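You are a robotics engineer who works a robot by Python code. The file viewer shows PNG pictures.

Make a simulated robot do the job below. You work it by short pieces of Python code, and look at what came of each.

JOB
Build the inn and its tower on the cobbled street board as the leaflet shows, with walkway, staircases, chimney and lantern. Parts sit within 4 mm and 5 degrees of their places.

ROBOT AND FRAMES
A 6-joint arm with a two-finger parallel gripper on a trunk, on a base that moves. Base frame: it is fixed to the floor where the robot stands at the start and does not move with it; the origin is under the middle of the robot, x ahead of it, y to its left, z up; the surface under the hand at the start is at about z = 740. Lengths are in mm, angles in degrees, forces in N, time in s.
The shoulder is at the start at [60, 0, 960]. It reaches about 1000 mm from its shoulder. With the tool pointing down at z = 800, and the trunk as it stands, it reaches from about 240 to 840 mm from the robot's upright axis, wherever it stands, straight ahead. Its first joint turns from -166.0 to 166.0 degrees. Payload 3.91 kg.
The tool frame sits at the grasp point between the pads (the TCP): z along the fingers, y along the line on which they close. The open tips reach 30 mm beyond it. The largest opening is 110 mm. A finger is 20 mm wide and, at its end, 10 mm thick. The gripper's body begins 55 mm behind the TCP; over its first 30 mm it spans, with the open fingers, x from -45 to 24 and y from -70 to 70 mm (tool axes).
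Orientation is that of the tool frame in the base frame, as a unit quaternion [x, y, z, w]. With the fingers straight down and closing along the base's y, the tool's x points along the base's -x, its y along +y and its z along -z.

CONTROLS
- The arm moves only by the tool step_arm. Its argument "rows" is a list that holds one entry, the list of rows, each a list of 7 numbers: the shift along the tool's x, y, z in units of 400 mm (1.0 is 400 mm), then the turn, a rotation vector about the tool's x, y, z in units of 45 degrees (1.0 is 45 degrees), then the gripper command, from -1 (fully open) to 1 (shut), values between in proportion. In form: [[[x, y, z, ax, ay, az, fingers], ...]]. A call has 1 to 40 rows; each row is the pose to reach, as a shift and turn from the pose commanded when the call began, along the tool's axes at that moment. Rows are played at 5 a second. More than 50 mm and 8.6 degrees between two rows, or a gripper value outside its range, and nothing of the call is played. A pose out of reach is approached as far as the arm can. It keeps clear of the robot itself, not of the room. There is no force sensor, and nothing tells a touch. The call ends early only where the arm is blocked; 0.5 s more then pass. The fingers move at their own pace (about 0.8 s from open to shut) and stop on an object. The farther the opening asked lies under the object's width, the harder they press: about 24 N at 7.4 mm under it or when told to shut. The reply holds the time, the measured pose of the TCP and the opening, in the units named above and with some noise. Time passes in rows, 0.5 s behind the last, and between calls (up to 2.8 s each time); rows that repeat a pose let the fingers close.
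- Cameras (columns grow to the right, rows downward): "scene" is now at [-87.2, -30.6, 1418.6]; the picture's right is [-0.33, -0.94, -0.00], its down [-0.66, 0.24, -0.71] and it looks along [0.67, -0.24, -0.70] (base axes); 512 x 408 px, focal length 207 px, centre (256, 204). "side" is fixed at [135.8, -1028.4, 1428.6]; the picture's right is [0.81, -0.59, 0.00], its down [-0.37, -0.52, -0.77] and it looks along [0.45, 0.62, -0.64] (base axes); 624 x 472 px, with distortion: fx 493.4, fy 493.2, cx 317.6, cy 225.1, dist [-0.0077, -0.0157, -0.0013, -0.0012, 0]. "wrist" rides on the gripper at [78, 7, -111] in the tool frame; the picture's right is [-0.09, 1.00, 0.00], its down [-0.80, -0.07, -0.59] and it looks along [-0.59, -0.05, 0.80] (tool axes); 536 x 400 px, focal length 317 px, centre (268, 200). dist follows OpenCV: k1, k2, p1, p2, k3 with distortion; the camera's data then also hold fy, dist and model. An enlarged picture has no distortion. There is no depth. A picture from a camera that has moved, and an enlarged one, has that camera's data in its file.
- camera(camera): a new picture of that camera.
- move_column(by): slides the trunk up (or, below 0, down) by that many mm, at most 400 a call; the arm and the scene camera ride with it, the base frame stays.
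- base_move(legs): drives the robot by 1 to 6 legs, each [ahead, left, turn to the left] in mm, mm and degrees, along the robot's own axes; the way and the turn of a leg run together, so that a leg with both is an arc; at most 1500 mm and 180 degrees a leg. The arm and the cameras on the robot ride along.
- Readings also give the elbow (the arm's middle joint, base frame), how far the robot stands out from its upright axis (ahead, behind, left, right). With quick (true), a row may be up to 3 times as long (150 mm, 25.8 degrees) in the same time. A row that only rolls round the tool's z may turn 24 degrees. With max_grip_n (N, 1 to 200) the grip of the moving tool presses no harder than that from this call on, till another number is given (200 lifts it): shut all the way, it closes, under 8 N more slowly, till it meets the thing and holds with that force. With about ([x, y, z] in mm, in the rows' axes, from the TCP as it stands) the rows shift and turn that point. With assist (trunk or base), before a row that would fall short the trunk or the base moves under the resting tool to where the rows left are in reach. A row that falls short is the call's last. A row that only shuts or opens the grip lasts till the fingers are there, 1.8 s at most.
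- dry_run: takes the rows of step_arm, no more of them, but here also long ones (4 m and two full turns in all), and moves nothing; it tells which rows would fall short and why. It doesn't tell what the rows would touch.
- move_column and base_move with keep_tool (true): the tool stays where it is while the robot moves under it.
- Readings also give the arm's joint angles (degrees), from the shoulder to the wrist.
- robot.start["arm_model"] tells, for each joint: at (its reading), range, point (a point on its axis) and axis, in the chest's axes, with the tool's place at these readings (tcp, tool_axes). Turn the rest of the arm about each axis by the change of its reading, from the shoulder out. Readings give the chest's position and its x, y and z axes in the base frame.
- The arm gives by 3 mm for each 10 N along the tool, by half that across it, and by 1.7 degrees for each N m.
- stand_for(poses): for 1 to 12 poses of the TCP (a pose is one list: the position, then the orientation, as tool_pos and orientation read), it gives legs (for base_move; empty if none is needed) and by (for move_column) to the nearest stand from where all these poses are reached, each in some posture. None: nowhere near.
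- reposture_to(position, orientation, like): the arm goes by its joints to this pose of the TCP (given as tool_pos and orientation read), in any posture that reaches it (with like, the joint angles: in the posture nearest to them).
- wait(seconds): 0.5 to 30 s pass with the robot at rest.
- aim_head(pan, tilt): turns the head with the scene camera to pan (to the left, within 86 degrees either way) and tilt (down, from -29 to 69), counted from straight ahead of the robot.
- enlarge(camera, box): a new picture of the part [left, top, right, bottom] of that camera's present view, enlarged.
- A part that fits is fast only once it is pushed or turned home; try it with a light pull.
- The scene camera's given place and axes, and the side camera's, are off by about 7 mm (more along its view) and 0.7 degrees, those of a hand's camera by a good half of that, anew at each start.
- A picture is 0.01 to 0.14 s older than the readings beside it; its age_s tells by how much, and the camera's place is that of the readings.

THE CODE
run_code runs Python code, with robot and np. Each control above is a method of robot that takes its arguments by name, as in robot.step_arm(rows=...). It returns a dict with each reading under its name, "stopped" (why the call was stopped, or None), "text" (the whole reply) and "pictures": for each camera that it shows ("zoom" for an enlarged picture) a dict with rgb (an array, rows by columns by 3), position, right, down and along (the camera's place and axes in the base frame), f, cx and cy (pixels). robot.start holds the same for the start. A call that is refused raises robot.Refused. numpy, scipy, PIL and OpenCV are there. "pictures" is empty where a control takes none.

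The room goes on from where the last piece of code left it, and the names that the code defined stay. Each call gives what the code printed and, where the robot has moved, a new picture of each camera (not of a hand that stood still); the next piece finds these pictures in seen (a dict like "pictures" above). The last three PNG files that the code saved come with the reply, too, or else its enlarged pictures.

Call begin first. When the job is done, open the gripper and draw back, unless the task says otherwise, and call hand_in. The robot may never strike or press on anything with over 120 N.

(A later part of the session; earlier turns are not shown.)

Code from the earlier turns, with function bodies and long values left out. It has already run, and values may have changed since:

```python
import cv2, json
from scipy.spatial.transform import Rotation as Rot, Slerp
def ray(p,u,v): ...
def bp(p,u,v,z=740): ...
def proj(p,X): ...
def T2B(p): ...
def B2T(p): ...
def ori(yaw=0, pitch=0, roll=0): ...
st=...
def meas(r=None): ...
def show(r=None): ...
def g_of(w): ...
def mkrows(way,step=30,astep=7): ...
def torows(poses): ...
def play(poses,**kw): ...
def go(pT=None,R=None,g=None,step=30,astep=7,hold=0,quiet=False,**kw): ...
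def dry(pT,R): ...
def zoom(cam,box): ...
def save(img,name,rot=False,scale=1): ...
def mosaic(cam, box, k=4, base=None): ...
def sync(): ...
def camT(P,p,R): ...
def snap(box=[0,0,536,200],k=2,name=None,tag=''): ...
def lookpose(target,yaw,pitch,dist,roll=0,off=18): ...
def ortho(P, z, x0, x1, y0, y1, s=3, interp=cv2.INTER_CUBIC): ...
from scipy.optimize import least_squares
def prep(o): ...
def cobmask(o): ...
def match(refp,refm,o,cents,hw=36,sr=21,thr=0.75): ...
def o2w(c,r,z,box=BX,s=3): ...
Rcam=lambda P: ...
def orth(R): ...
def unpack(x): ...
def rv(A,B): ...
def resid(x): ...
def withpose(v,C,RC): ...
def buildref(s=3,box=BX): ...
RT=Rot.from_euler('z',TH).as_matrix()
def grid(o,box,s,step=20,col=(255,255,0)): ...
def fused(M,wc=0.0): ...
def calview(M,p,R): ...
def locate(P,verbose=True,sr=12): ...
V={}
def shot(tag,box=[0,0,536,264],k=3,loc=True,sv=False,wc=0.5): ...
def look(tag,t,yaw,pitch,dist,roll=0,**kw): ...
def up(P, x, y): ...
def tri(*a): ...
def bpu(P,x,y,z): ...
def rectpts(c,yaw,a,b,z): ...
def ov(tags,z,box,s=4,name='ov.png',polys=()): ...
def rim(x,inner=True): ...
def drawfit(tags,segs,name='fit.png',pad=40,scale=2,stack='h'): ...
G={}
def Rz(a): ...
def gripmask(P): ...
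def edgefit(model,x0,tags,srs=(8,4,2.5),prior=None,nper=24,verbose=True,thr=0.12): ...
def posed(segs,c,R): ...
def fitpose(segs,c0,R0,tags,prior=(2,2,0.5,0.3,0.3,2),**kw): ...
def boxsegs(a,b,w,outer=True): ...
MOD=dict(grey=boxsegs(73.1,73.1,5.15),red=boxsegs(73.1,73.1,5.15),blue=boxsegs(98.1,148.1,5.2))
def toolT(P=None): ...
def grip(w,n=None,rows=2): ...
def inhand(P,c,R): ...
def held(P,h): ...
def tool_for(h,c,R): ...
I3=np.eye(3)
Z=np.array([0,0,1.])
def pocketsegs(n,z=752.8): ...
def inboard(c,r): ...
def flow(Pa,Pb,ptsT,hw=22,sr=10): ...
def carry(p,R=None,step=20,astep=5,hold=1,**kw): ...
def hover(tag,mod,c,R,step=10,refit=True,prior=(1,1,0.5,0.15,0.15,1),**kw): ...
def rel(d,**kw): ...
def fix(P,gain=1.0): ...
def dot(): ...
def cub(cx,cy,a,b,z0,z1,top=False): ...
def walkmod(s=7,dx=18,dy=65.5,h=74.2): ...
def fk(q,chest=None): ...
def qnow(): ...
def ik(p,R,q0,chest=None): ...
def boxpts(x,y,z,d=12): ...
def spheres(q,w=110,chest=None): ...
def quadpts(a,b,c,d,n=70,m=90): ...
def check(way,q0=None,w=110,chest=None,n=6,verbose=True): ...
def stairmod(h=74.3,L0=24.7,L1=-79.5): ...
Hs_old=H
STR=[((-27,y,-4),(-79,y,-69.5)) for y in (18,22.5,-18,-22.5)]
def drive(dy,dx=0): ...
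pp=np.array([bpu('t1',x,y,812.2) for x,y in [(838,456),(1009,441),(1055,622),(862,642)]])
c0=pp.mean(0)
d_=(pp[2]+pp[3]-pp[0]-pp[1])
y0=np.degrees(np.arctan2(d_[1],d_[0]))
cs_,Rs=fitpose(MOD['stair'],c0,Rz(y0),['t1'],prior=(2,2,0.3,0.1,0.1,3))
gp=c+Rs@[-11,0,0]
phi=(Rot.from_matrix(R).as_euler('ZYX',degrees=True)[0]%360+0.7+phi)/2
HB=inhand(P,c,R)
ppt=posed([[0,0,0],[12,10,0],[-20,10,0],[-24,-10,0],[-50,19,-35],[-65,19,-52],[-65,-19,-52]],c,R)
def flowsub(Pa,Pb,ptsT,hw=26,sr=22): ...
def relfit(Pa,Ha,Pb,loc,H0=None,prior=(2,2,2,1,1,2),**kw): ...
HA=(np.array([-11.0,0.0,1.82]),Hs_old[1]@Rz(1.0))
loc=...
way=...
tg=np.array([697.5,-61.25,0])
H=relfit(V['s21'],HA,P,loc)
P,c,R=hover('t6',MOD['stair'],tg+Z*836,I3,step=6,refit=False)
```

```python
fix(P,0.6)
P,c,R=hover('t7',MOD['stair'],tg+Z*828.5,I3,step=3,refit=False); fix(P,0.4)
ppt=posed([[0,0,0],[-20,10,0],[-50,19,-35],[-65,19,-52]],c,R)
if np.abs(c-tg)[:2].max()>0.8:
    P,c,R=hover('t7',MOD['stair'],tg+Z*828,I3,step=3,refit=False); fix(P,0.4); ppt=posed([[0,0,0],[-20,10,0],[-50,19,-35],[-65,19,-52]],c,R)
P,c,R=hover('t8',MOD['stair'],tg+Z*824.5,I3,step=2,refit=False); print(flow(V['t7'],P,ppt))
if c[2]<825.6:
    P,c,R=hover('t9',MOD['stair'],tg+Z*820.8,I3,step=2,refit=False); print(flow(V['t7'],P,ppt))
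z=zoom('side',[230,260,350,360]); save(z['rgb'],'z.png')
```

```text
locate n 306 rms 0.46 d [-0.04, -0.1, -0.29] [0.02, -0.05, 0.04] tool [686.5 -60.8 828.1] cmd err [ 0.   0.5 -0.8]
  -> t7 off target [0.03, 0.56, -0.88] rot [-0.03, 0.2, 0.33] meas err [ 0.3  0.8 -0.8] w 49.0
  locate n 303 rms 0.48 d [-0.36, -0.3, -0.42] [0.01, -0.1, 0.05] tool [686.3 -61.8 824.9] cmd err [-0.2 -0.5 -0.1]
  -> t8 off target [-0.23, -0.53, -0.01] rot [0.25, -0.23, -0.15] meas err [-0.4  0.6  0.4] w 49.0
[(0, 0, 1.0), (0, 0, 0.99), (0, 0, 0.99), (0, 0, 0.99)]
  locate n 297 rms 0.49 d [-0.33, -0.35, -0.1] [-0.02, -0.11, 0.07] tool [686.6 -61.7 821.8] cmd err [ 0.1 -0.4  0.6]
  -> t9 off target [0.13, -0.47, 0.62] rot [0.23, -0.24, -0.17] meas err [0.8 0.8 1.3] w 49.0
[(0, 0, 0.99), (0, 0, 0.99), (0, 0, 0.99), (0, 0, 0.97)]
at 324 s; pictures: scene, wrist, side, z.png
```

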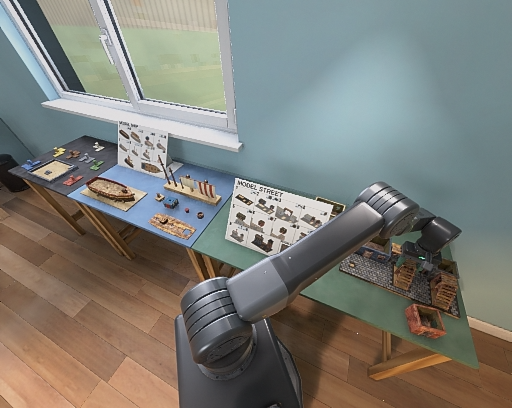

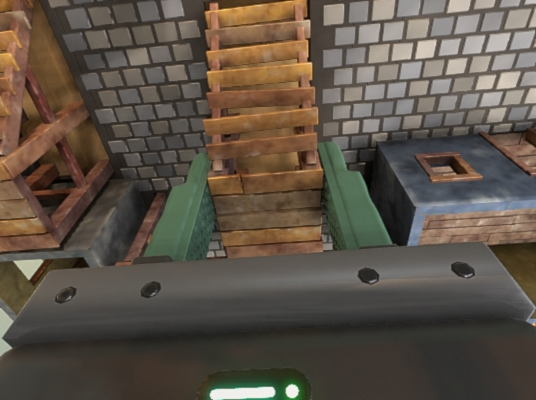

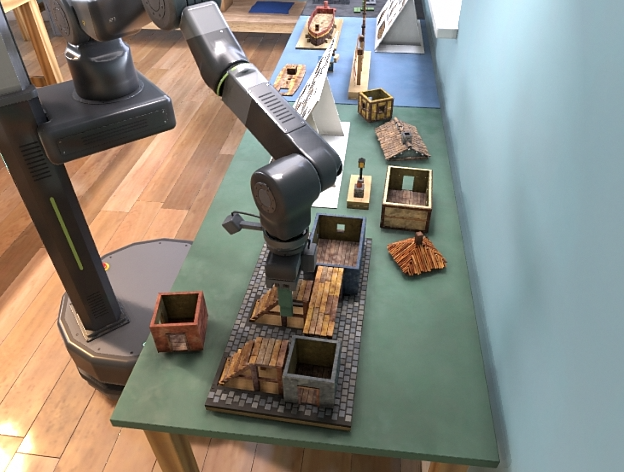

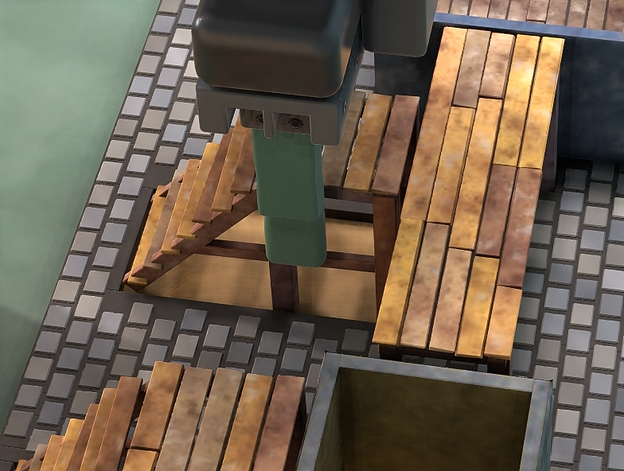

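```python
rel([0,0,0.5],quiet=True); grip(70,rows=5); rel([-10,0,75],step=12,hold=1)
P=shot('t10'); fix(P); G['stBset']=fitpose(MOD['stair'],tg+Z*821.7,I3,[P],prior=(2,2,2,0.5,0.5,2))
go([560,60,1000],ori(0,0),g=-1)
go([500,380,1090],ori(0,0))
drive(-385,14)
print([bpu('b5',x,y,809.4) for x,y in [(1008,600),(836,272),(1051,218),(1292,502)]])
```

```text
t=326 T [687.1 -60.4 822.7] err [0.6 0.9 1. ] rerr [0.05, -0.15, -0.18] w 70.0 J [82.1, 81.2, 0.0, 33.3, -0.7, 64.8, -36.3] stop None
t=328 T [675.2 -62.  897.7] err [-1.3 -0.8  1. ] rerr [0.01, -0.04, -0.18] w 70.0 J [82.7, 73.4, 0.0, 37.6, -0.7, 68.4, -36.9] stop None
  locate n 451 rms 0.34 d [-0.07, 0.56, -0.16] [0.01, -0.12, 0.06] tool [675.5 -62.  897.3] cmd err [-1.  -0.7  0.6]
  fit [-0.33, -0.8, 0.27, -0.24, -0.36, -0.83] n 87 med 0.47
  part at [697.17, -62.05, 821.97] yaw,pitch,roll [-0.83, -0.37, -0.23]
t=330 T [ 558.7   61.1 1000.8] err [-1.3  1.1  0.8] rerr [-0.15, 0.06, -0.0] w 109.9 J [79.9, 46.0, 0.0, 76.7, -0.2, 57.2, -34.2] stop None
t=332 T [ 500.3  377.6 1089.5] err [ 0.3 -2.4 -0.5] rerr [-0.09, 0.21, -0.0] w 109.9 J [42.9, 17.6, 0.0, 105.5, -0.1, 57.0, 2.8] stop None
t=335 T [ 523.4   -3.9 1090.3] err [0. 0. 0.] rerr [0.0, 0.0, 0.0] w 109.9 J [43.0, 17.7, 0.0, 105.5, 0.0, 57.0, 2.6] stop None
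base [82.7, -87.7, 0.4] old-table frame [121.1  -4.    0. ]
[array([827.3, 216.9, 809.4]), array([831.7, 366.1, 809.4]), array([931.4, 363.2, 809.4]), array([928. , 213.4, 809.4])]
at 335 s; pictures: scene, wrist, side, 1520_zoom.png, 1521_zoom.png, 1522_zoom.png
```

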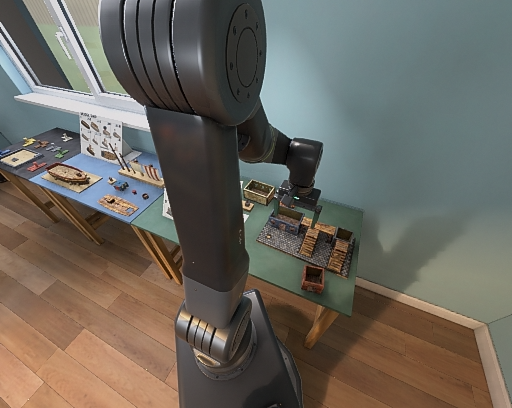

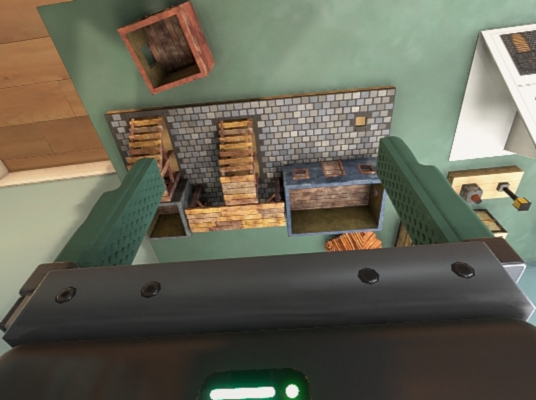

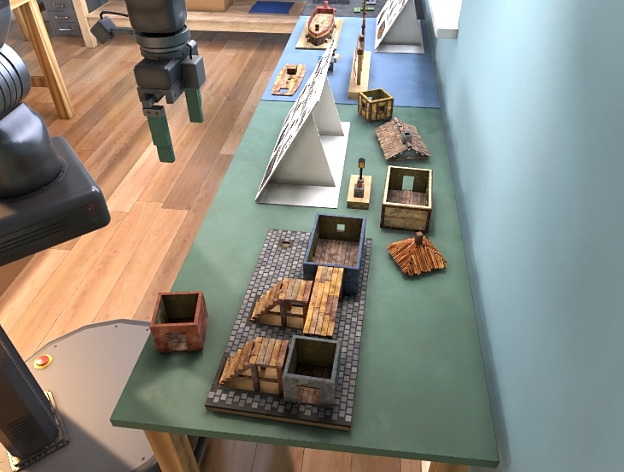

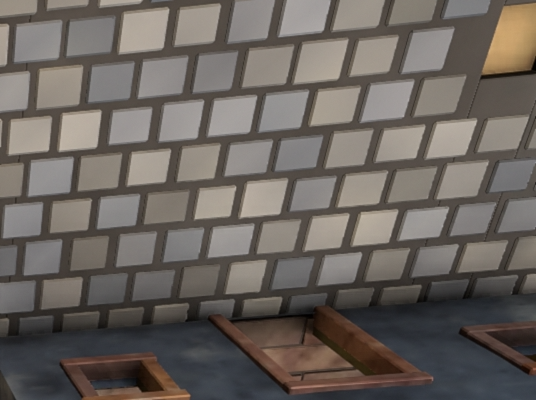

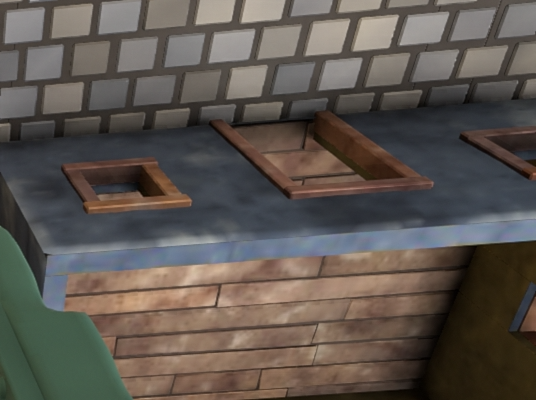

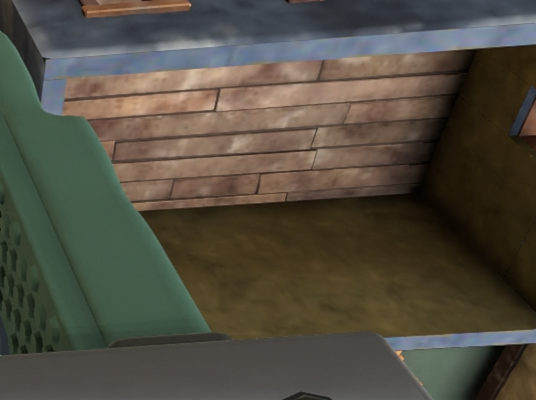

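```python
x=edgefit(rim,[879.6,290,-1.7,98.1,148.1,809.4,5.2],['b4','b5','s1','s2','s3'],srs=(6,3,2)); G['upper']=x
drawfit(['b4','b5'],rim(x),pad=30,scale=1)
r=st['last']; cp=np.array(r['chest position']); cR=np.array(r['chest axes']).T
for psi in (88.3,):
  way=[([800,150,950],ori(psi,0)),([880,284,880],ori(psi,0)),([880,284,808],ori(psi,0))]
  for dz,dy in ((0,0),(-100,0),(0,90),(-80,90),(0,160)):
    print('trunk',dz,'base',dy); ch=(cp+[0,0,dz]+T2B([0,dy,0]),cR); q,_=ik(st['p'],st['R'],qnow(),ch); check(way,q0=q,w=110,chest=ch,n=2)
```

```text
fit [879.35, 289.86, -1.68, 98.9, 147.31, 810.37, 5.31] n 544 med 0.43
trunk 0 base 0
[800 150 950] q [ 30.5  60.1  57.6  -0.   62.3 -73.1] ikerr 0.0 jmargin 53 leaflet {'body': 89}
[880 284 880] q [ 22.3  81.4  23.   -0.   75.7 -64.9] ikerr 0.0 jmargin 21 leaflet {'fore': 68, 'body': 86}
[880 284 808] q [ 22.3  88.   20.3  -0.   71.7 -64.9] ikerr 0.0 jmargin 18 leaflet {'fore': 11}
trunk -100 base 0
[800 150 950] q [ 30.5  53.   53.9  -0.   73.1 -73.1] ikerr 0.0 jmargin 42 leaflet {'body': 89}
[880 284 880] q [ 22.3  74.5  21.4  -0.   84.1 -64.9] ikerr 0.0 jmargin 19 leaflet {'fore': 43, 'body': 86}
[880 284 808] q [ 22.3  79.2  23.1  -0.   77.7 -64.9] ikerr 0.0 jmargin 21 leaflet {'fore': -5}
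trunk 0 base 90
[800 150 950] q [ 38.4  59.1  59.7  -0.   61.2 -81. ] ikerr 0.0 jmargin 54 leaflet {'body': 89}
[880 284 880] q [ 28.8  77.1  32.5  -0.   70.4 -71.4] ikerr 0.0 jmargin 30 leaflet {'fore': 82, 'body': 86}
[880 284 808] q [ 28.8  83.7  30.3  -0.   66.  -71.4] ikerr 0.0 jmargin 28 leaflet {'fore': 27}
trunk -80 base 90
[800 150 950] q [ 38.4  53.2  57.1  -0.   69.8 -81. ] ikerr 0.0 jmargin 45 leaflet {'body': 89}
[880 284 880] q [ 28.8  71.2  31.8  -0.   77.  -71.4] ikerr 0.0 jmargin 30 leaflet {'fore': 63, 'body': 86}
[880 284 808] q [ 28.8  76.5  32.6  -0.   71.  -71.4] ikerr 0.0 jmargin 31 leaflet {'fore': 12}
trunk 0 base 160
[800 150 950] q [ 44.7  59.3  59.2  -0.   61.5 -87.3] ikerr 0.0 jmargin 54 leaflet {'body': 89}
[880 284 880] q [ 34.2  75.4  36.4  -0.   68.2 -76.8] ikerr 0.0 jmargin 34 leaflet {'fore': 88, 'body': 86}
[880 284 808] q [ 34.2  82.   34.3  -0.   63.6 -76.8] ikerr 0.0 jmargin 32 leaflet {'fore': 35}
at 335 s; pictures: fit.png
```

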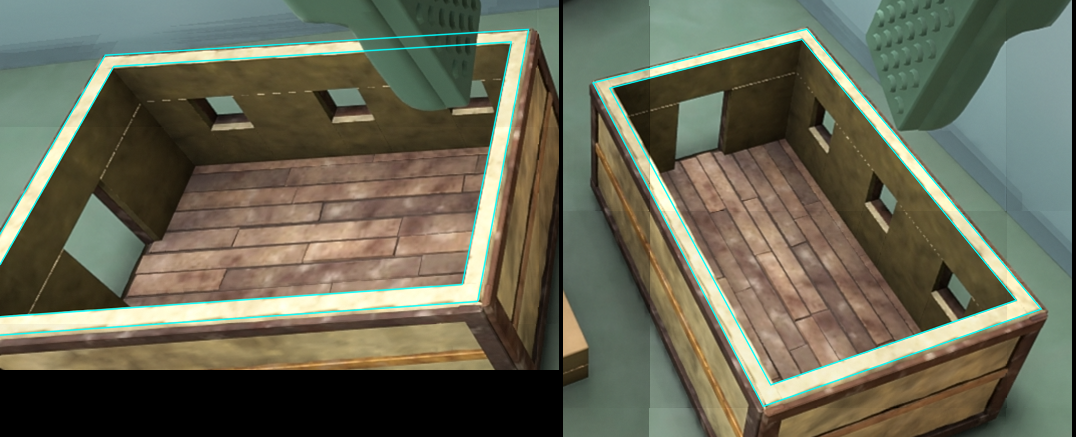

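```python
drive(170,2)
MOD['upper']=boxsegs(98.5,147.8,5.25)
cu,Ru=np.array([879.35,289.86,810.2]),Rz(178.32)
way=[([700,120,1060],ori(45,0)),([830,170,960],ori(88.3,0)),([879.2,284,875],ori(88.3,0))]
check(way,n=4)
go(*way[0],quiet=True); P=shot('u0'); fix(P)
go(*way[1],quiet=True); go(*way[2],step=20,hold=2)
P=shot('u1',loc=False); c,R=fitpose(MOD['upper'],cu,Ru,[P],prior=(2,2,0.5,0.1,0.1,1))
drawfit([P],list(posed(MOD['upper'],c,R))+list(posed(rim([0,0,0,103,152,-3,0],False),c,R)),pad=120,scale=0.8)
```

```text
t=337 T [ 516.3  165.2 1090.6] err [0. 0. 0.] rerr [0.0, 0.0, 0.0] w 109.9 J [42.9, 17.7, 0.0, 105.5, -0.1, 57.0, 2.7] stop None
base [200.7, 38.8, 0.5] old-table frame [122.4 164.5   0. ]
[ 700  120 1060] q [ 48.7  41.   74.6   0.   64.4 -47.9] ikerr 0.0 jmargin 51 leaflet {}
[830 170 960] q [ 43.9  62.6  50.2   0.   67.2 -86.4] ikerr 0.0 jmargin 48 leaflet {'body': 85}
[879.2 284.  875. ] q [ 35.   76.4  35.1   0.   68.6 -77.5] ikerr 0.0 jmargin 33 leaflet {'fore': 82}
  locate n 116 rms 0.18 d [0.51, -0.76, -0.33] [0.01, 0.02, -0.01] tool [ 700.7  118.3 1059.5] cmd err [ 0.7 -1.7 -0.5]
t=343 T [878.1 286.4 872.8] err [-1.1  2.4 -2.2] rerr [0.03, 0.36, 0.16] w 109.9 J [34.8, 76.1, 0.0, 35.9, -0.1, 68.3, -77.5] stop None
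  fit [0.33, 0.68, 0.13, 0.07, -0.02, 0.02] n 169 med 0.27
  part at [879.68, 290.54, 810.33] yaw,pitch,roll [178.34, 0.02, -0.07]
at 343 s; pictures: scene, wrist, side, fit.png
```

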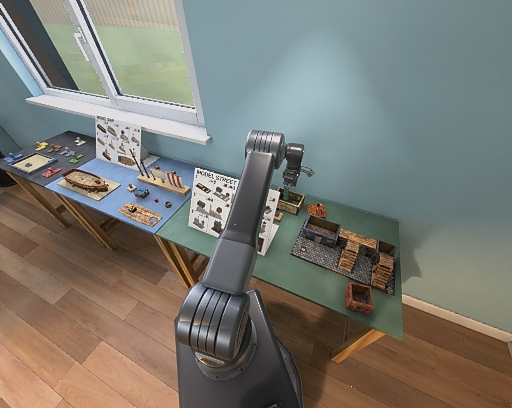

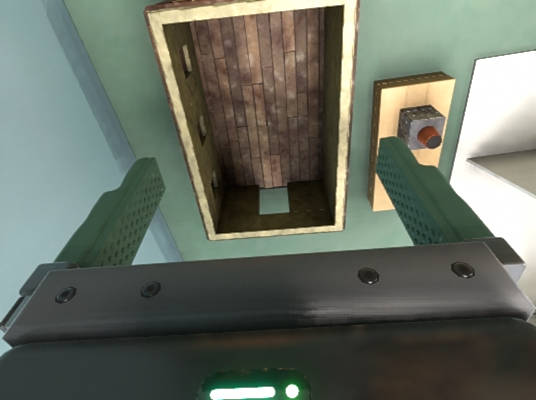

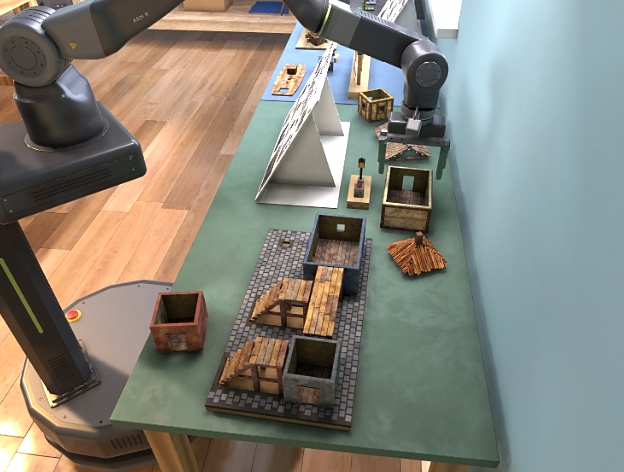

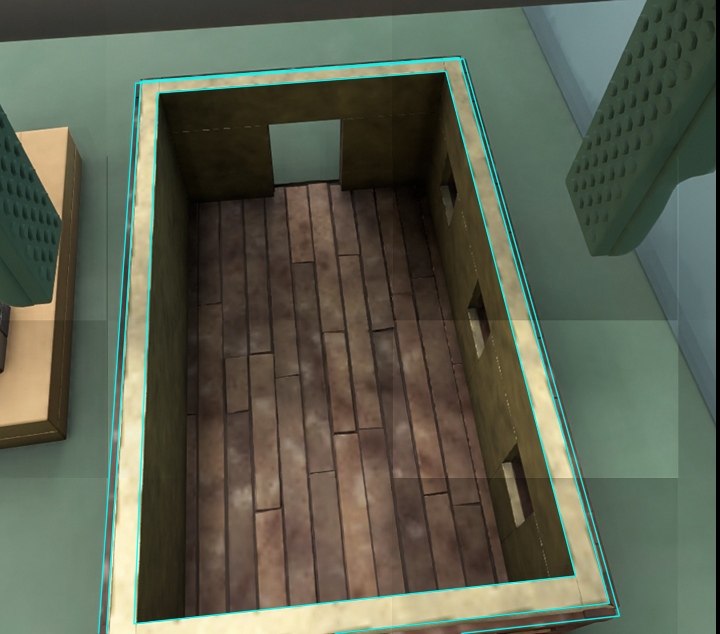

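```python
fix(P,0.8); cu=(cu+c)/2
gp=cu+Ru@[0,6,0]
go([gp[0],gp[1],844],ori(88.33,0),step=10,hold=2)
P=shot('u2',loc=False); c,R=fitpose(MOD['upper'],cu,Ru,[P],prior=(2,2,0.5,0.1,0.1,1)); h=inhand(P,c,R)
d=toolT(P)[1]@[h[0][0]+6,h[0][1],0]; print('shift',d)
rel([0.7*d[0],0.7*d[1],0],hold=1,quiet=True)
p_=B2T(st['p']); go([p_[0],p_[1],807],step=6,hold=1)
grip(0,rows=6)
P=shot('u3',loc=False,wc=0.3); c,R=fitpose(MOD['upper'],cu,Ru,[P],prior=(2,2,0.5,0.1,0.1,2)); H=inhand(P,c,R)
ppu=posed([[0,0,-62],[20,20,-62],[-20,20,-62],[15,-30,-62],[-15,-30,-62],[0,71,0],[46,20,0],[-46,20,0]],c,R)
carry([p_[0],p_[1],830],step=5)
P=shot('u4',loc=False); print(flow(V['u3'],P,ppu))
drawfit([P],posed(MOD['upper'],*held(P,H)),pad=100,scale=0.6)
```

```text
t=344 T [877.4 285.7 843.6] err [-1.9  1.5 -0.4] rerr [-0.3, -0.12, 0.13] w 109.9 J [34.8, 78.4, 0.0, 36.0, -0.4, 65.4, -77.3] stop None
  fit [0.41, 0.78, -0.88, 0.02, -0.01, 0.09] n 127 med 0.32
  part at [879.93, 290.99, 809.38] yaw,pitch,roll [178.41, 0.0, -0.02]
  in hand [-6.23, -1.32, 34.12] rot [90.08, 0.15, 179.65]
shift [1.3 0.2 0. ]
t=347 T [880.2 283.5 805.7] err [-0.  -0.9 -1.3] rerr [-0.3, -0.12, 0.13] w 109.9 J [34.9, 82.1, 0.0, 34.1, -0.4, 63.6, -77.4] stop None
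t=349 T [880.5 283.5 805.7] err [ 0.2 -0.8 -1.3] rerr [-0.14, -0.32, 0.28] w 99.3 J [35.0, 82.1, 0.0, 34.2, -0.2, 63.4, -77.5] stop None
  fit [0.17, -0.41, 0.83, 0.05, -0.01, 0.09] n 72 med 0.43
  part at [879.68, 289.79, 811.09] yaw,pitch,roll [178.41, 0.01, -0.05]
  in hand [-6.1, 0.91, -5.14] rot [90.06, 0.3, 179.85]
t=350 T [879.8 285.4 830.4] err [-0.5  1.1  0.4] rerr [-0.14, -0.32, 0.28] w 99.3 J [34.9, 79.8, 0.0, 35.2, -0.2, 64.5, -77.5] stop None
[(0, 0, 1.0), (0, 0, 1.0), (0, 0, 0.98), (0, 0, 0.99), (0, 0, 0.99), (0, 0, 1.0), (0, 0, 0.99), (0, 0, 1.0)]
at 350 s; pictures: scene, wrist, side, fit.png
```

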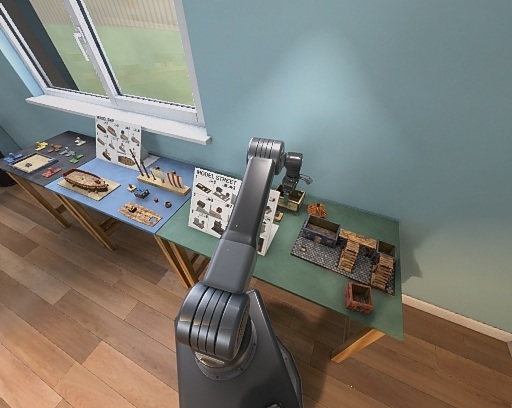

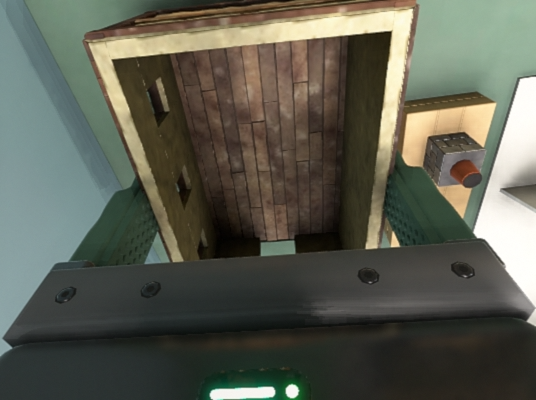

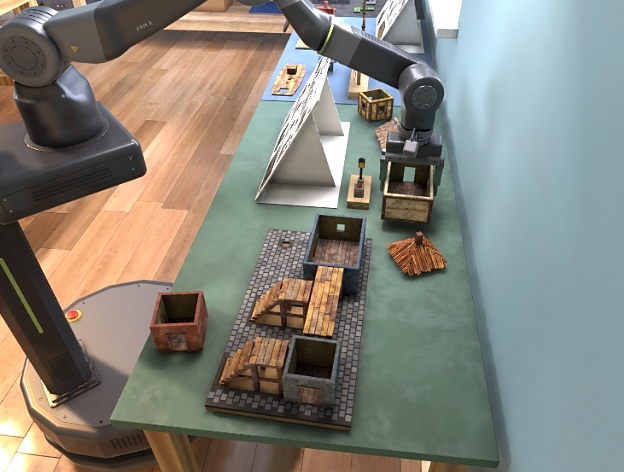

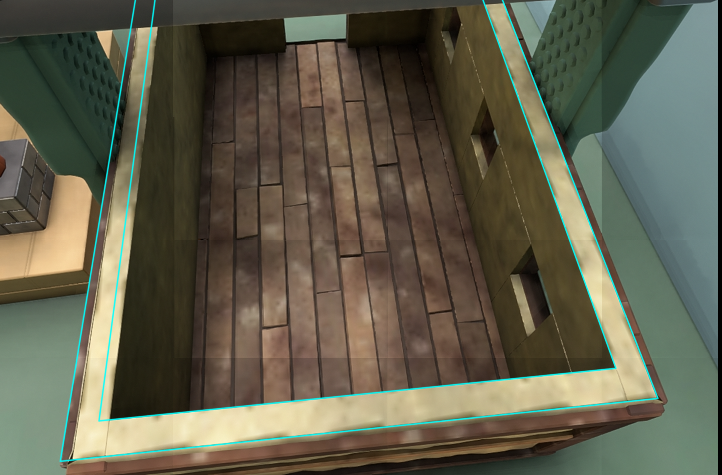

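```python
MOD['upper']=boxsegs(98.1,148.1,5.2)
P3=V['u3']; H0=(np.array([-6.1,0.0,-3.6]),H[1])
c,R=fitpose(MOD['upper'][4:],*held(P3,H0),[P3],prior=(2,1,0.5,0.1,0.1,1),srs=(10,5,3)); H=inhand(P3,c,R)
drawfit([P],posed(MOD['upper'],*held(P,H)),pad=40,scale=0.9)
```

```text
fit [0.1, 0.49, -0.1, 0.06, -0.01, 0.03] n 44 med 0.24
  part at [880.69, 290.25, 809.46] yaw,pitch,roll [178.44, 0.02, -0.11]
  in hand [-6.59, -0.08, -3.5] rot [90.03, 0.3, 179.78]
at 350 s; pictures: fit.png
```

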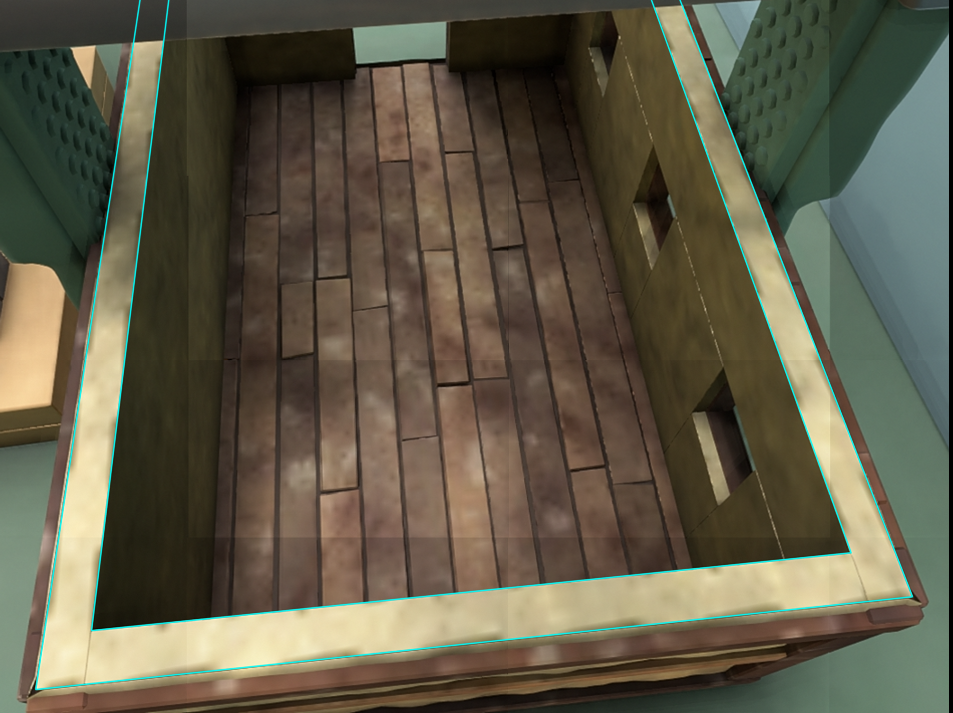

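```python
way=[([878,284,910],ori(88.3,0)),([840,140,910],ori(88.3,0)),([770,85,910],ori(0,0)),([750,84,908],ori(-90,0))]
check(way,w=100,n=3)
for p,R in way: carry(p,R,quiet=True,astep=6)
tg=np.array([747.65,78.1,0]); Rt_=Rz(-0.05)
P,c,R=hover('u5',MOD['upper'][4:],tg+Z*902,Rt_,step=6); fix(P,0.9); print(flow(V['u3'],P,ppu))
P,c,R=hover('u6',MOD['upper'][4:],tg+Z*894.5,Rt_,step=4)
drawfit([P],list(posed(MOD['upper'],c,R))+list(posed(MOD['blue'],tg+Z*819.8,Rt_)),pad=400,scale=0.6)
```

```text
[878 284 910] q [ 35.   73.   36.5   0.   70.4 -77.5] ikerr 0.0 jmargin 34 leaflet {'fore': 71}
[840 140 910] q [ 46.5  67.9  48.    0.   64.1 -89. ] ikerr 0.0 jmargin 40 leaflet {}
[770  85 910] q [51.7 61.1 63.4  0.  55.4 -5.9] ikerr 0.0 jmargin 52 leaflet {}
[750  84 908] q [52.  59.4 67.8  0.  52.7 83.8] ikerr 0.0 jmargin 57 leaflet {'cam': 87}
  locate n 27 rms 0.14 d [0.06, -0.74, -0.21] [0.0, -0.0, 0.02] tool [747.9  84.4 898.3] cmd err [ 0.2 -0.3 -0.2]
  part at [747.92, 77.78, 901.88] yaw,pitch,roll [0.31, -0.42, -0.34]
  -> u5 off target [0.27, -0.32, -0.12] rot [-0.34, -0.42, 0.36] meas err [ 0.5  0.6 -0.2] w 99.3
[(0, 0, 0.97), (0, 0, 0.96), (0, 0, 0.96), (0, -1, 0.97), (0, 0, 0.99), (-1, -1, 0.76), (0, -1, 0.95), (0, 0, 0.95)]
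  locate n 29 rms 0.41 d [0.36, -0.14, 0.22] [-0.0, -0.01, 0.0] tool [747.7  85.4 891. ] cmd err [-0.   0.7 -0. ]
  part at [747.68, 78.79, 894.52] yaw,pitch,roll [-0.16, 0.38, -0.04]
  -> u6 off target [0.03, 0.69, 0.02] rot [-0.04, 0.38, -0.11] meas err [-0.5  0.8 -0.4] w 99.3
at 362 s; pictures: scene, wrist, side, fit.png
```

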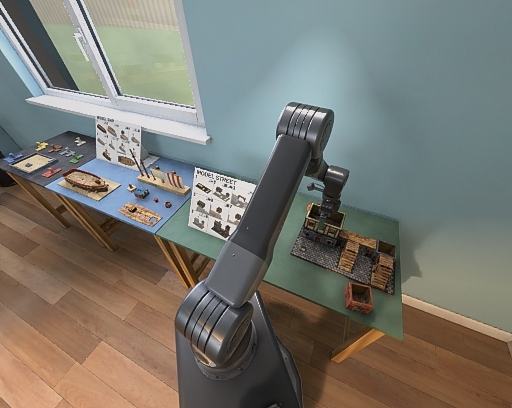

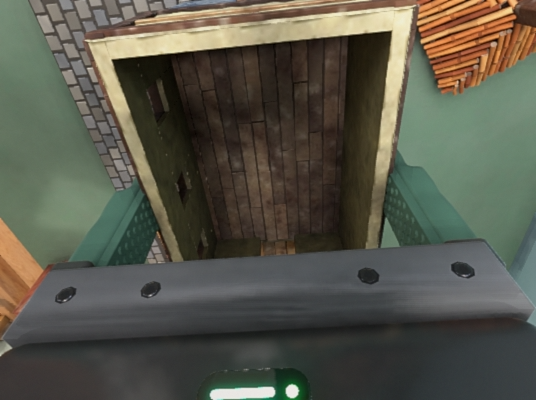

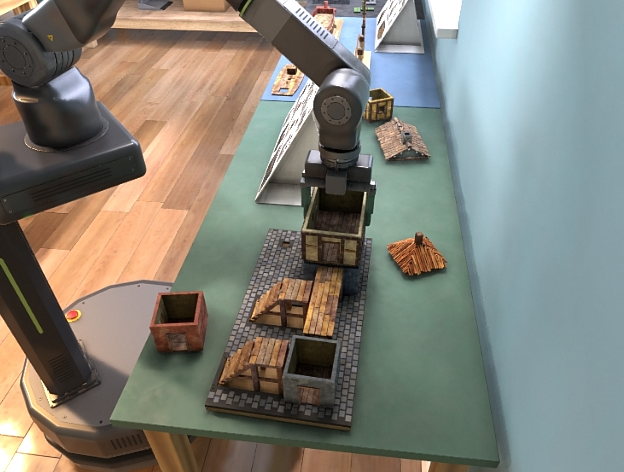

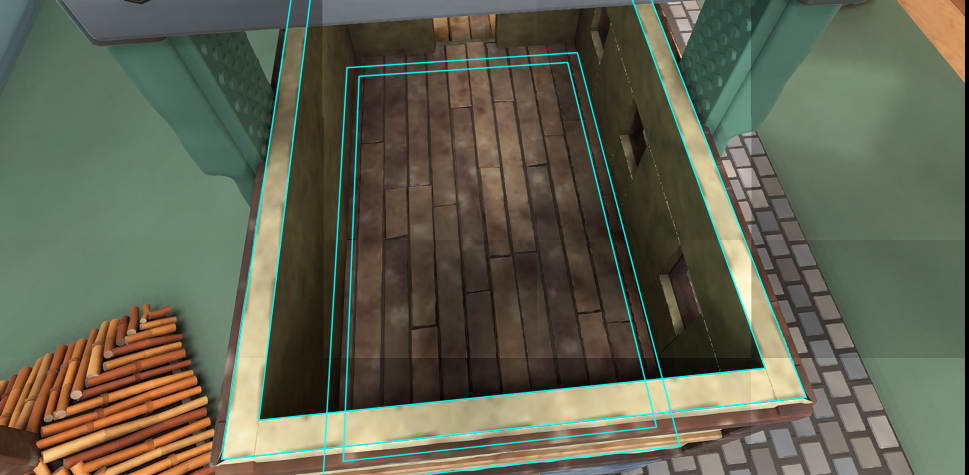

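```python
def bottom(c,R,h=71.5): return c+R@[0,0,-h]
def seat(tag,mod,tg,Rt_,ztouch,zseat,h=71.5,refit=True,tol=0.75,**kw):
    # trim at 1.5 mm over first touch, go half way in, then press 1.5 mm past the seat
    for k in range(3):
        P,c,R=hover(tag+'a',mod,tg+Z*(ztouch+1.8-0.2*k),Rt_,step=2,refit=refit,**kw); e=(bottom(c,R,h)-tg)[:2]; fix(P,0.5); print('   bottom off',np.round(e,2).tolist())
        if np.abs(e).max()<tol: break
    P,c,R=hover(tag+'b',mod,tg+Z*(ztouch-2.5),Rt_,step=2,refit=refit,**kw)
    if c[2]>ztouch-1.2: print('NOT IN'); return P,c,R
    return hover(tag+'c',mod,tg+Z*(zseat-1.6),Rt_,step=2,refit=refit,**kw)
fix(P,0.6)
P,c,R=seat('u7',MOD['upper'][4:],tg,Rt_,891.3,886.5); print(flow(V['u3'],P,ppu))
z=zoom('side',[280,190,390,300]); save(z['rgb'],'z.png')
```

```text
locate n 41 rms 0.29 d [0.55, -0.33, 0.08] [-0.01, 0.0, -0.06] tool [747.9  84.9 889.9] cmd err [0.2 0.2 0.3]
  part at [747.83, 78.26, 893.46] yaw,pitch,roll [-0.16, 0.33, -0.04]
  -> u7a off target [0.18, 0.16, 0.36] rot [-0.04, 0.33, -0.11] meas err [-1.   1.4  1. ] w 99.3
   bottom off [-0.23, 0.11]
  locate n 47 rms 0.32 d [-0.45, 0.1, -0.29] [0.0, 0.0, -0.04] tool [747.9  84.6 885.6] cmd err [ 0.2 -0.1  0.3]
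  part at [747.86, 77.97, 889.12] yaw,pitch,roll [-0.12, -0.06, 0.11]
  -> u7b off target [0.21, -0.13, 0.32] rot [0.11, -0.06, -0.07] meas err [ 0.8 -0.4  0.5] w 99.3
  locate n 62 rms 0.24 d [0.85, 0.06, 0.43] [0.03, -0.0, -0.01] tool [748.1  84.5 882.2] cmd err [ 0.4 -0.2  0.8]
  part at [748.08, 77.93, 885.73] yaw,pitch,roll [-0.12, -0.16, 0.09]
  -> u7c off target [0.43, -0.17, 0.83] rot [0.09, -0.16, -0.07] meas err [-0.6  0.1  1.8] w 99.3
[(0, -1, 0.97), (0, 0, 0.96), (0, 0, 0.96), (0, -1, 0.97), (0, 0, 0.99), (-2, -1, 0.77), (0, -1, 0.95), (1, 2, 0.95)]
at 365 s; pictures: scene, wrist, side, z.png
```

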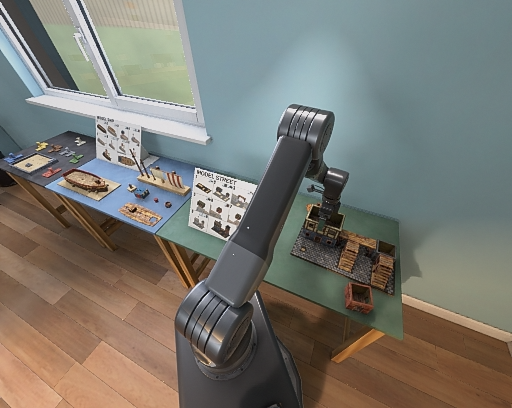

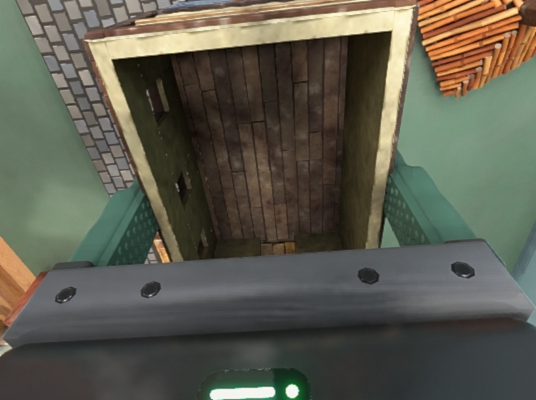

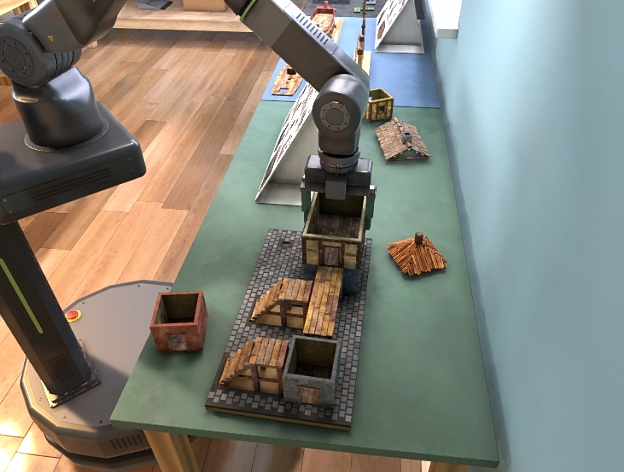

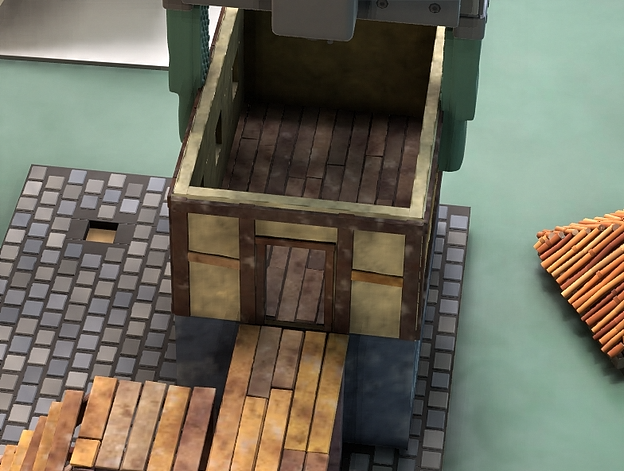

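```python
rel([0,0,0.8],quiet=True); grip(110,rows=5); rel([0,0,70],step=10,hold=1)
P=shot('u8'); fix(P); G['upperset']=fitpose(MOD['upper'][4:],tg+Z*886,I3,[P],prior=(2,2,1,0.3,0.3,2))
go([620,-30,970],ori(0,0))
P=shot('r0'); fix(P)
G['grey2']=fitpose(MOD['grey'],*G['greyset'],[P],prior=(2,2,0.5,0.1,0.1,1))
cr,Rr=np.array([509.73,-121.97,809.4]),Rz(102.31)
go([520,-100,930],ori(60,0),quiet=True)
go([509.7,-122,875],ori(102.3,0),hold=2)
P=shot('r1'); c,R=fitpose(MOD['red'],cr,Rr,[P],prior=(2,2,0.5,0.1,0.1,1))
drawfit(['r0',P],posed(MOD['red'],c,R),pad=120,scale=0.9)
```

```text
t=367 T [746.9  85.3 883.3] err [-0.8  0.6  1.1] rerr [0.02, -0.02, -0.14] w 109.7 J [51.9, 61.6, 0.0, 68.0, 0.4, 50.5, 83.8] stop None
t=369 T [747.6  85.3 952.1] err [-0.1  0.6 -0.1] rerr [0.02, -0.02, -0.14] w 109.7 J [51.9, 55.0, 0.0, 67.8, 0.3, 57.4, 83.8] stop None
  locate n 219 rms 0.16 d [0.26, -0.23, 0.44] [0.04, -0.05, -0.01] tool [747.6  84.4 952.8] cmd err [-0.2 -0.3  0.6]
  fit [0.16, 0.13, -0.36, 0.16, 0.05, -0.22] n 96 med 0.23
  part at [747.81, 78.23, 885.64] yaw,pitch,roll [-0.22, 0.05, 0.16]
t=372 T [620.2 -29.4 968.8] err [ 0.2  0.6 -1.2] rerr [0.04, -0.11, 0.1] w 109.7 J [66.4, 45.7, 0.0, 84.3, 0.1, 49.8, -20.8] stop None
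  locate n 672 rms 0.18 d [-0.15, -0.4, -0.14] [0.03, -0.12, 0.01] tool [619.6 -30.3 968.6] cmd err [-0.4 -0.3 -1.4]
  fit [-0.42, 0.01, 0.08, -0.01, 0.01, 0.06] n 46 med 0.22
  part at [746.92, -190.85, 819.73] yaw,pitch,roll [-0.37, -0.05, -0.17]
t=377 T [ 509.6 -124.6  878.1] err [-0.1 -2.6  3.1] rerr [-0.12, 0.39, -0.2] w 109.7 J [81.6, 53.3, 0.0, 91.6, -0.3, 35.3, -137.7] stop None
  locate n 159 rms 0.29 d [0.19, -0.01, -0.25] [0.19, -0.18, 0.0] tool [ 509.7 -123.8  876.8] cmd err [ 0.  -1.8  1.8]
  fit [0.02, -0.35, 0.25, -0.0, -0.02, 0.11] n 174 med 0.36
  part at [509.75, -122.32, 809.65] yaw,pitch,roll [102.42, 0.01, -0.01]
at 377 s; pictures: scene, wrist, side, fit.png
```

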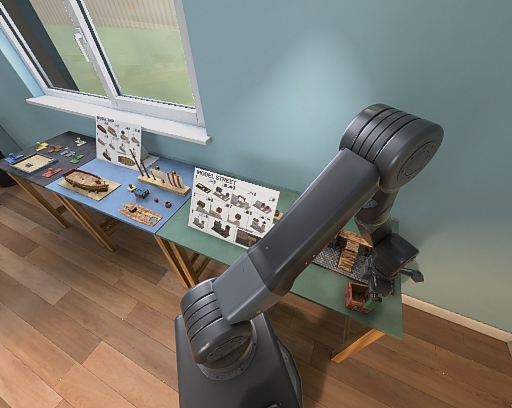

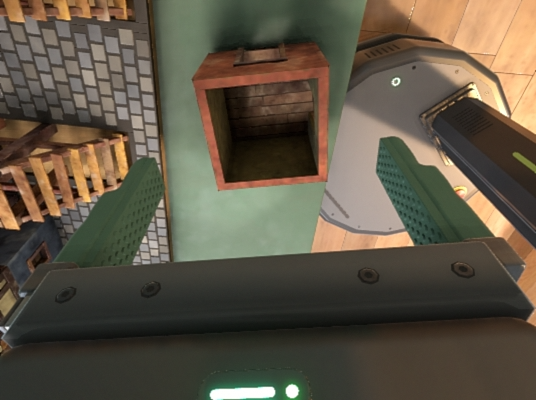

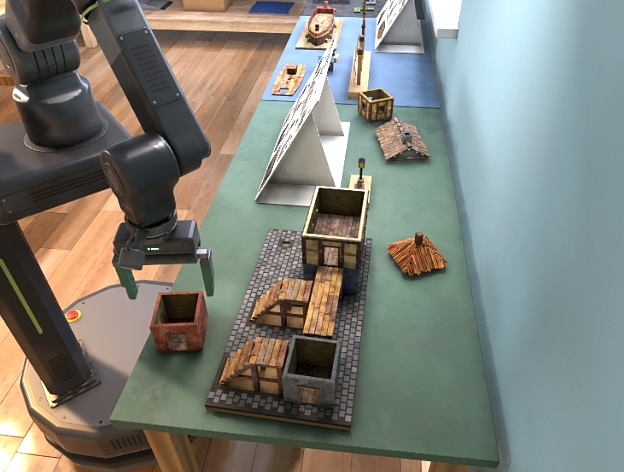

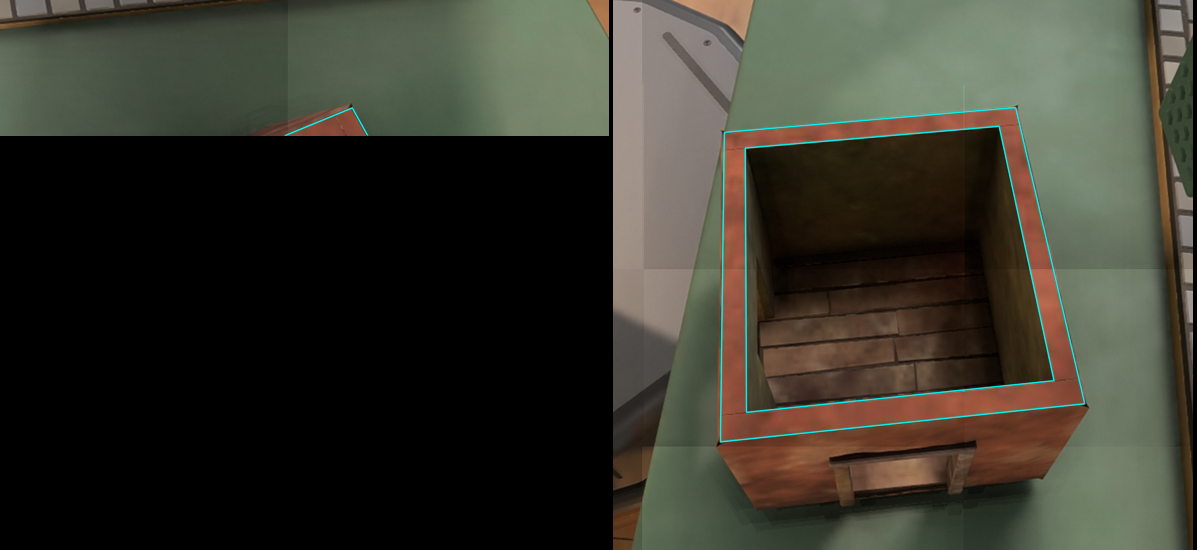

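```python
fix(P,0.9); cr=np.array([509.75,-122.15,809.5]); Rr=Rz(102.37)
go([cr[0],cr[1],808],ori(102.37,0),g=g_of(95),step=10,hold=1)
grip(0,rows=6)
P=shot('r2'); c,R=fitpose(MOD['red'],cr,Rr,[P],prior=(2,2,0.3,0.1,0.1,2)); H=inhand(P,c,R)
ppr=posed([[0,0,-62],[15,15,-62],[15,-15,-62],[-37,12,-24],[-37,-12,-24],[-31,31,0]],c,R)
carry([cr[0],cr[1],840],step=6,quiet=True)
P=shot('r3'); print(flow(V['r2'],P,ppr)); fix(P,0.7)
carry([540,-130,870],ori(50,0),quiet=True); carry([570,-150,908],ori(0,0),quiet=True)
tg=np.array([747.15,-190.85,0]); Rt_=Rz(-0.35)
P,c,R=hover('r4',MOD['red'],tg+[-60,0,905],Rt_,step=20); fix(P,0.9); print(flow(V['r2'],P,ppr))
P,c,R=hover('r5',MOD['red'],tg+Z*900,Rt_,step=10); fix(P,0.7)
drawfit([P],list(posed(MOD['red'],c,R))+list(posed(MOD['grey'],tg+Z*819.8,Rt_)),pad=200,scale=0.7)
```

```text
t=379 T [ 509.4 -120.6  809.2] err [-0.4  1.5  1.2] rerr [-0.33, 0.1, 0.3] w 94.9 J [81.4, 61.7, 0.0, 90.8, -0.8, 27.3, -137.5] stop None
t=381 T [ 509.7 -120.5  809.4] err [-0.   1.6  1.4] rerr [-0.16, 0.28, 0.4] w 74.2 J [81.4, 61.7, 0.0, 90.6, -0.6, 27.7, -137.7] stop None
  locate n 78 rms 0.36 d [-0.7, -0.23, -0.76] [-0.0, -0.04, -0.06] tool [ 509.2 -120.9  808.5] cmd err [-0.5  1.2  0.5]
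  fit [-0.05, -0.81, 0.62, 0.01, -0.01, 0.03] n 82 med 0.67
  part at [509.7, -122.96, 810.12] yaw,pitch,roll [102.4, -0.0, -0.01]
  in hand [2.11, -0.02, -1.63] rot [-179.79, 0.09, 179.79]
  locate n 155 rms 0.37 d [-0.23, 0.2, 0.05] [0.02, -0.0, -0.02] tool [ 509.1 -121.2  840.2] cmd err [-0.6  0.9  0.2]
[(0, 0, 0.99), (0, 0, 0.99), (0, 0, 0.99), (0, 0, 1.0), (0, 0, 1.0), (0, 0, 0.99)]
  locate n 62 rms 0.30 d [-0.24, -0.19, 1.47] [0.03, 0.01, 0.04] tool [ 689.  -189.6  906. ] cmd err [-0.3  1.3  2.6]
  part at [686.65, -189.63, 908.06] yaw,pitch,roll [-0.06, -0.16, -0.26]
  -> r4 off target [-0.5, 1.22, 3.06] rot [-0.26, -0.16, 0.29] meas err [-0.5  2.7  1. ] w 74.2
[(1, 0, 0.86), (0, 0, 0.9), (0, 0, 0.92), (1, 0, 0.77), (-4, 1, 0.89), (0, 0, 0.89)]
  locate n 41 rms 0.36 d [-0.25, -0.34, 0.79] [0.0, 0.0, 0.03] tool [ 749.7 -191.7  897.4] cmd err [ 0.4 -0.8 -1. ]
  part at [747.36, -191.69, 899.49] yaw,pitch,roll [-0.46, -0.04, -0.24]
  -> r5 off target [0.21, -0.84, -0.51] rot [-0.24, -0.04, -0.11] meas err [ 0.2  0.4 -0.6] w 74.2
at 392 s; pictures: scene, wrist, side, fit.png
```

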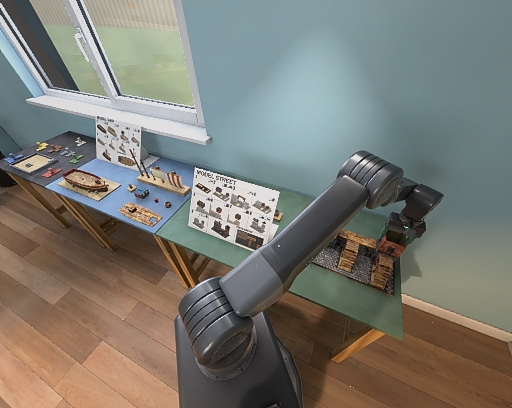

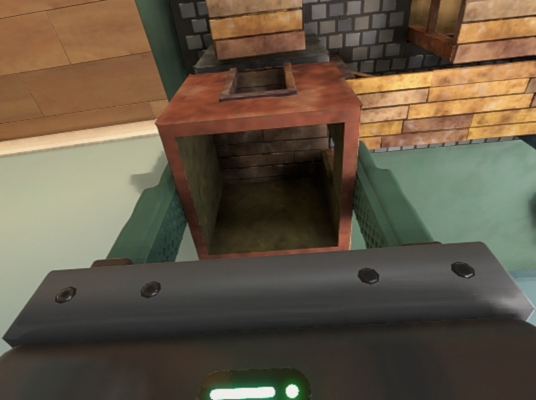

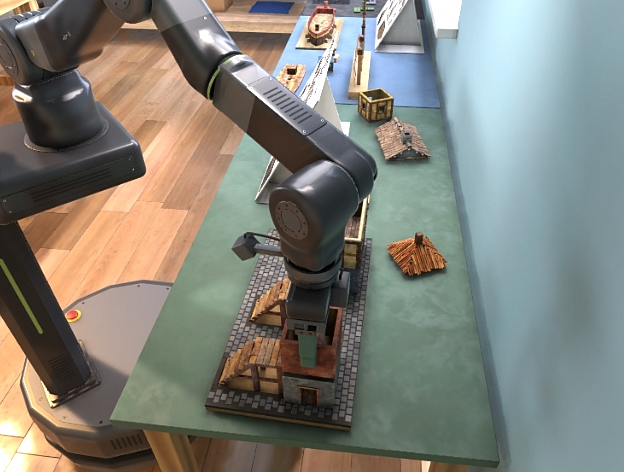

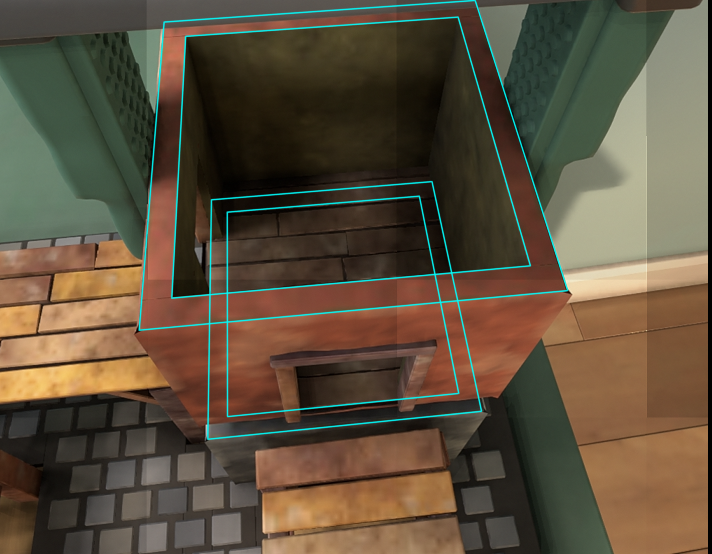

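```python
P,c,R=seat('r6',MOD['red'],tg,Rt_,891.3,886.0); print(flow(V['r2'],P,ppr))
z=zoom('side',[255,300,375,420]); save(z['rgb'],'z.png')
```

```text
locate n 47 rms 0.40 d [-0.16, -0.26, 0.16] [0.18, -0.11, -0.02] tool [ 749.7 -190.6  889.6] cmd err [ 0.4  0.2 -1.9]
  part at [747.34, -190.64, 891.69] yaw,pitch,roll [-0.51, 0.15, 0.38]
  -> r6a off target [0.19, 0.21, -1.41] rot [0.38, 0.15, -0.16] meas err [ 0.4  1.  -2. ] w 74.2
   bottom off [0.01, 0.68]
  locate n 44 rms 0.32 d [-0.07, -0.71, 1.16] [0.01, -0.0, 0.05] tool [ 749.2 -191.8  888.4] cmd err [-0.  -1.   1.2]
  part at [746.95, -191.9, 890.41] yaw,pitch,roll [0.12, 0.27, 0.25]
  -> r6b off target [-0.2, -1.05, 1.61] rot [0.25, 0.27, 0.47] meas err [-0.8 -0.5  1.2] w 74.2
NOT IN
[(1, 0, 0.84), (0, 0, 0.91), (-1, 0, 0.87), (1, 0, 0.7), (-1, 1, 0.88), (0, 0, 0.88)]
at 394 s; pictures: scene, wrist, side, z.png
```

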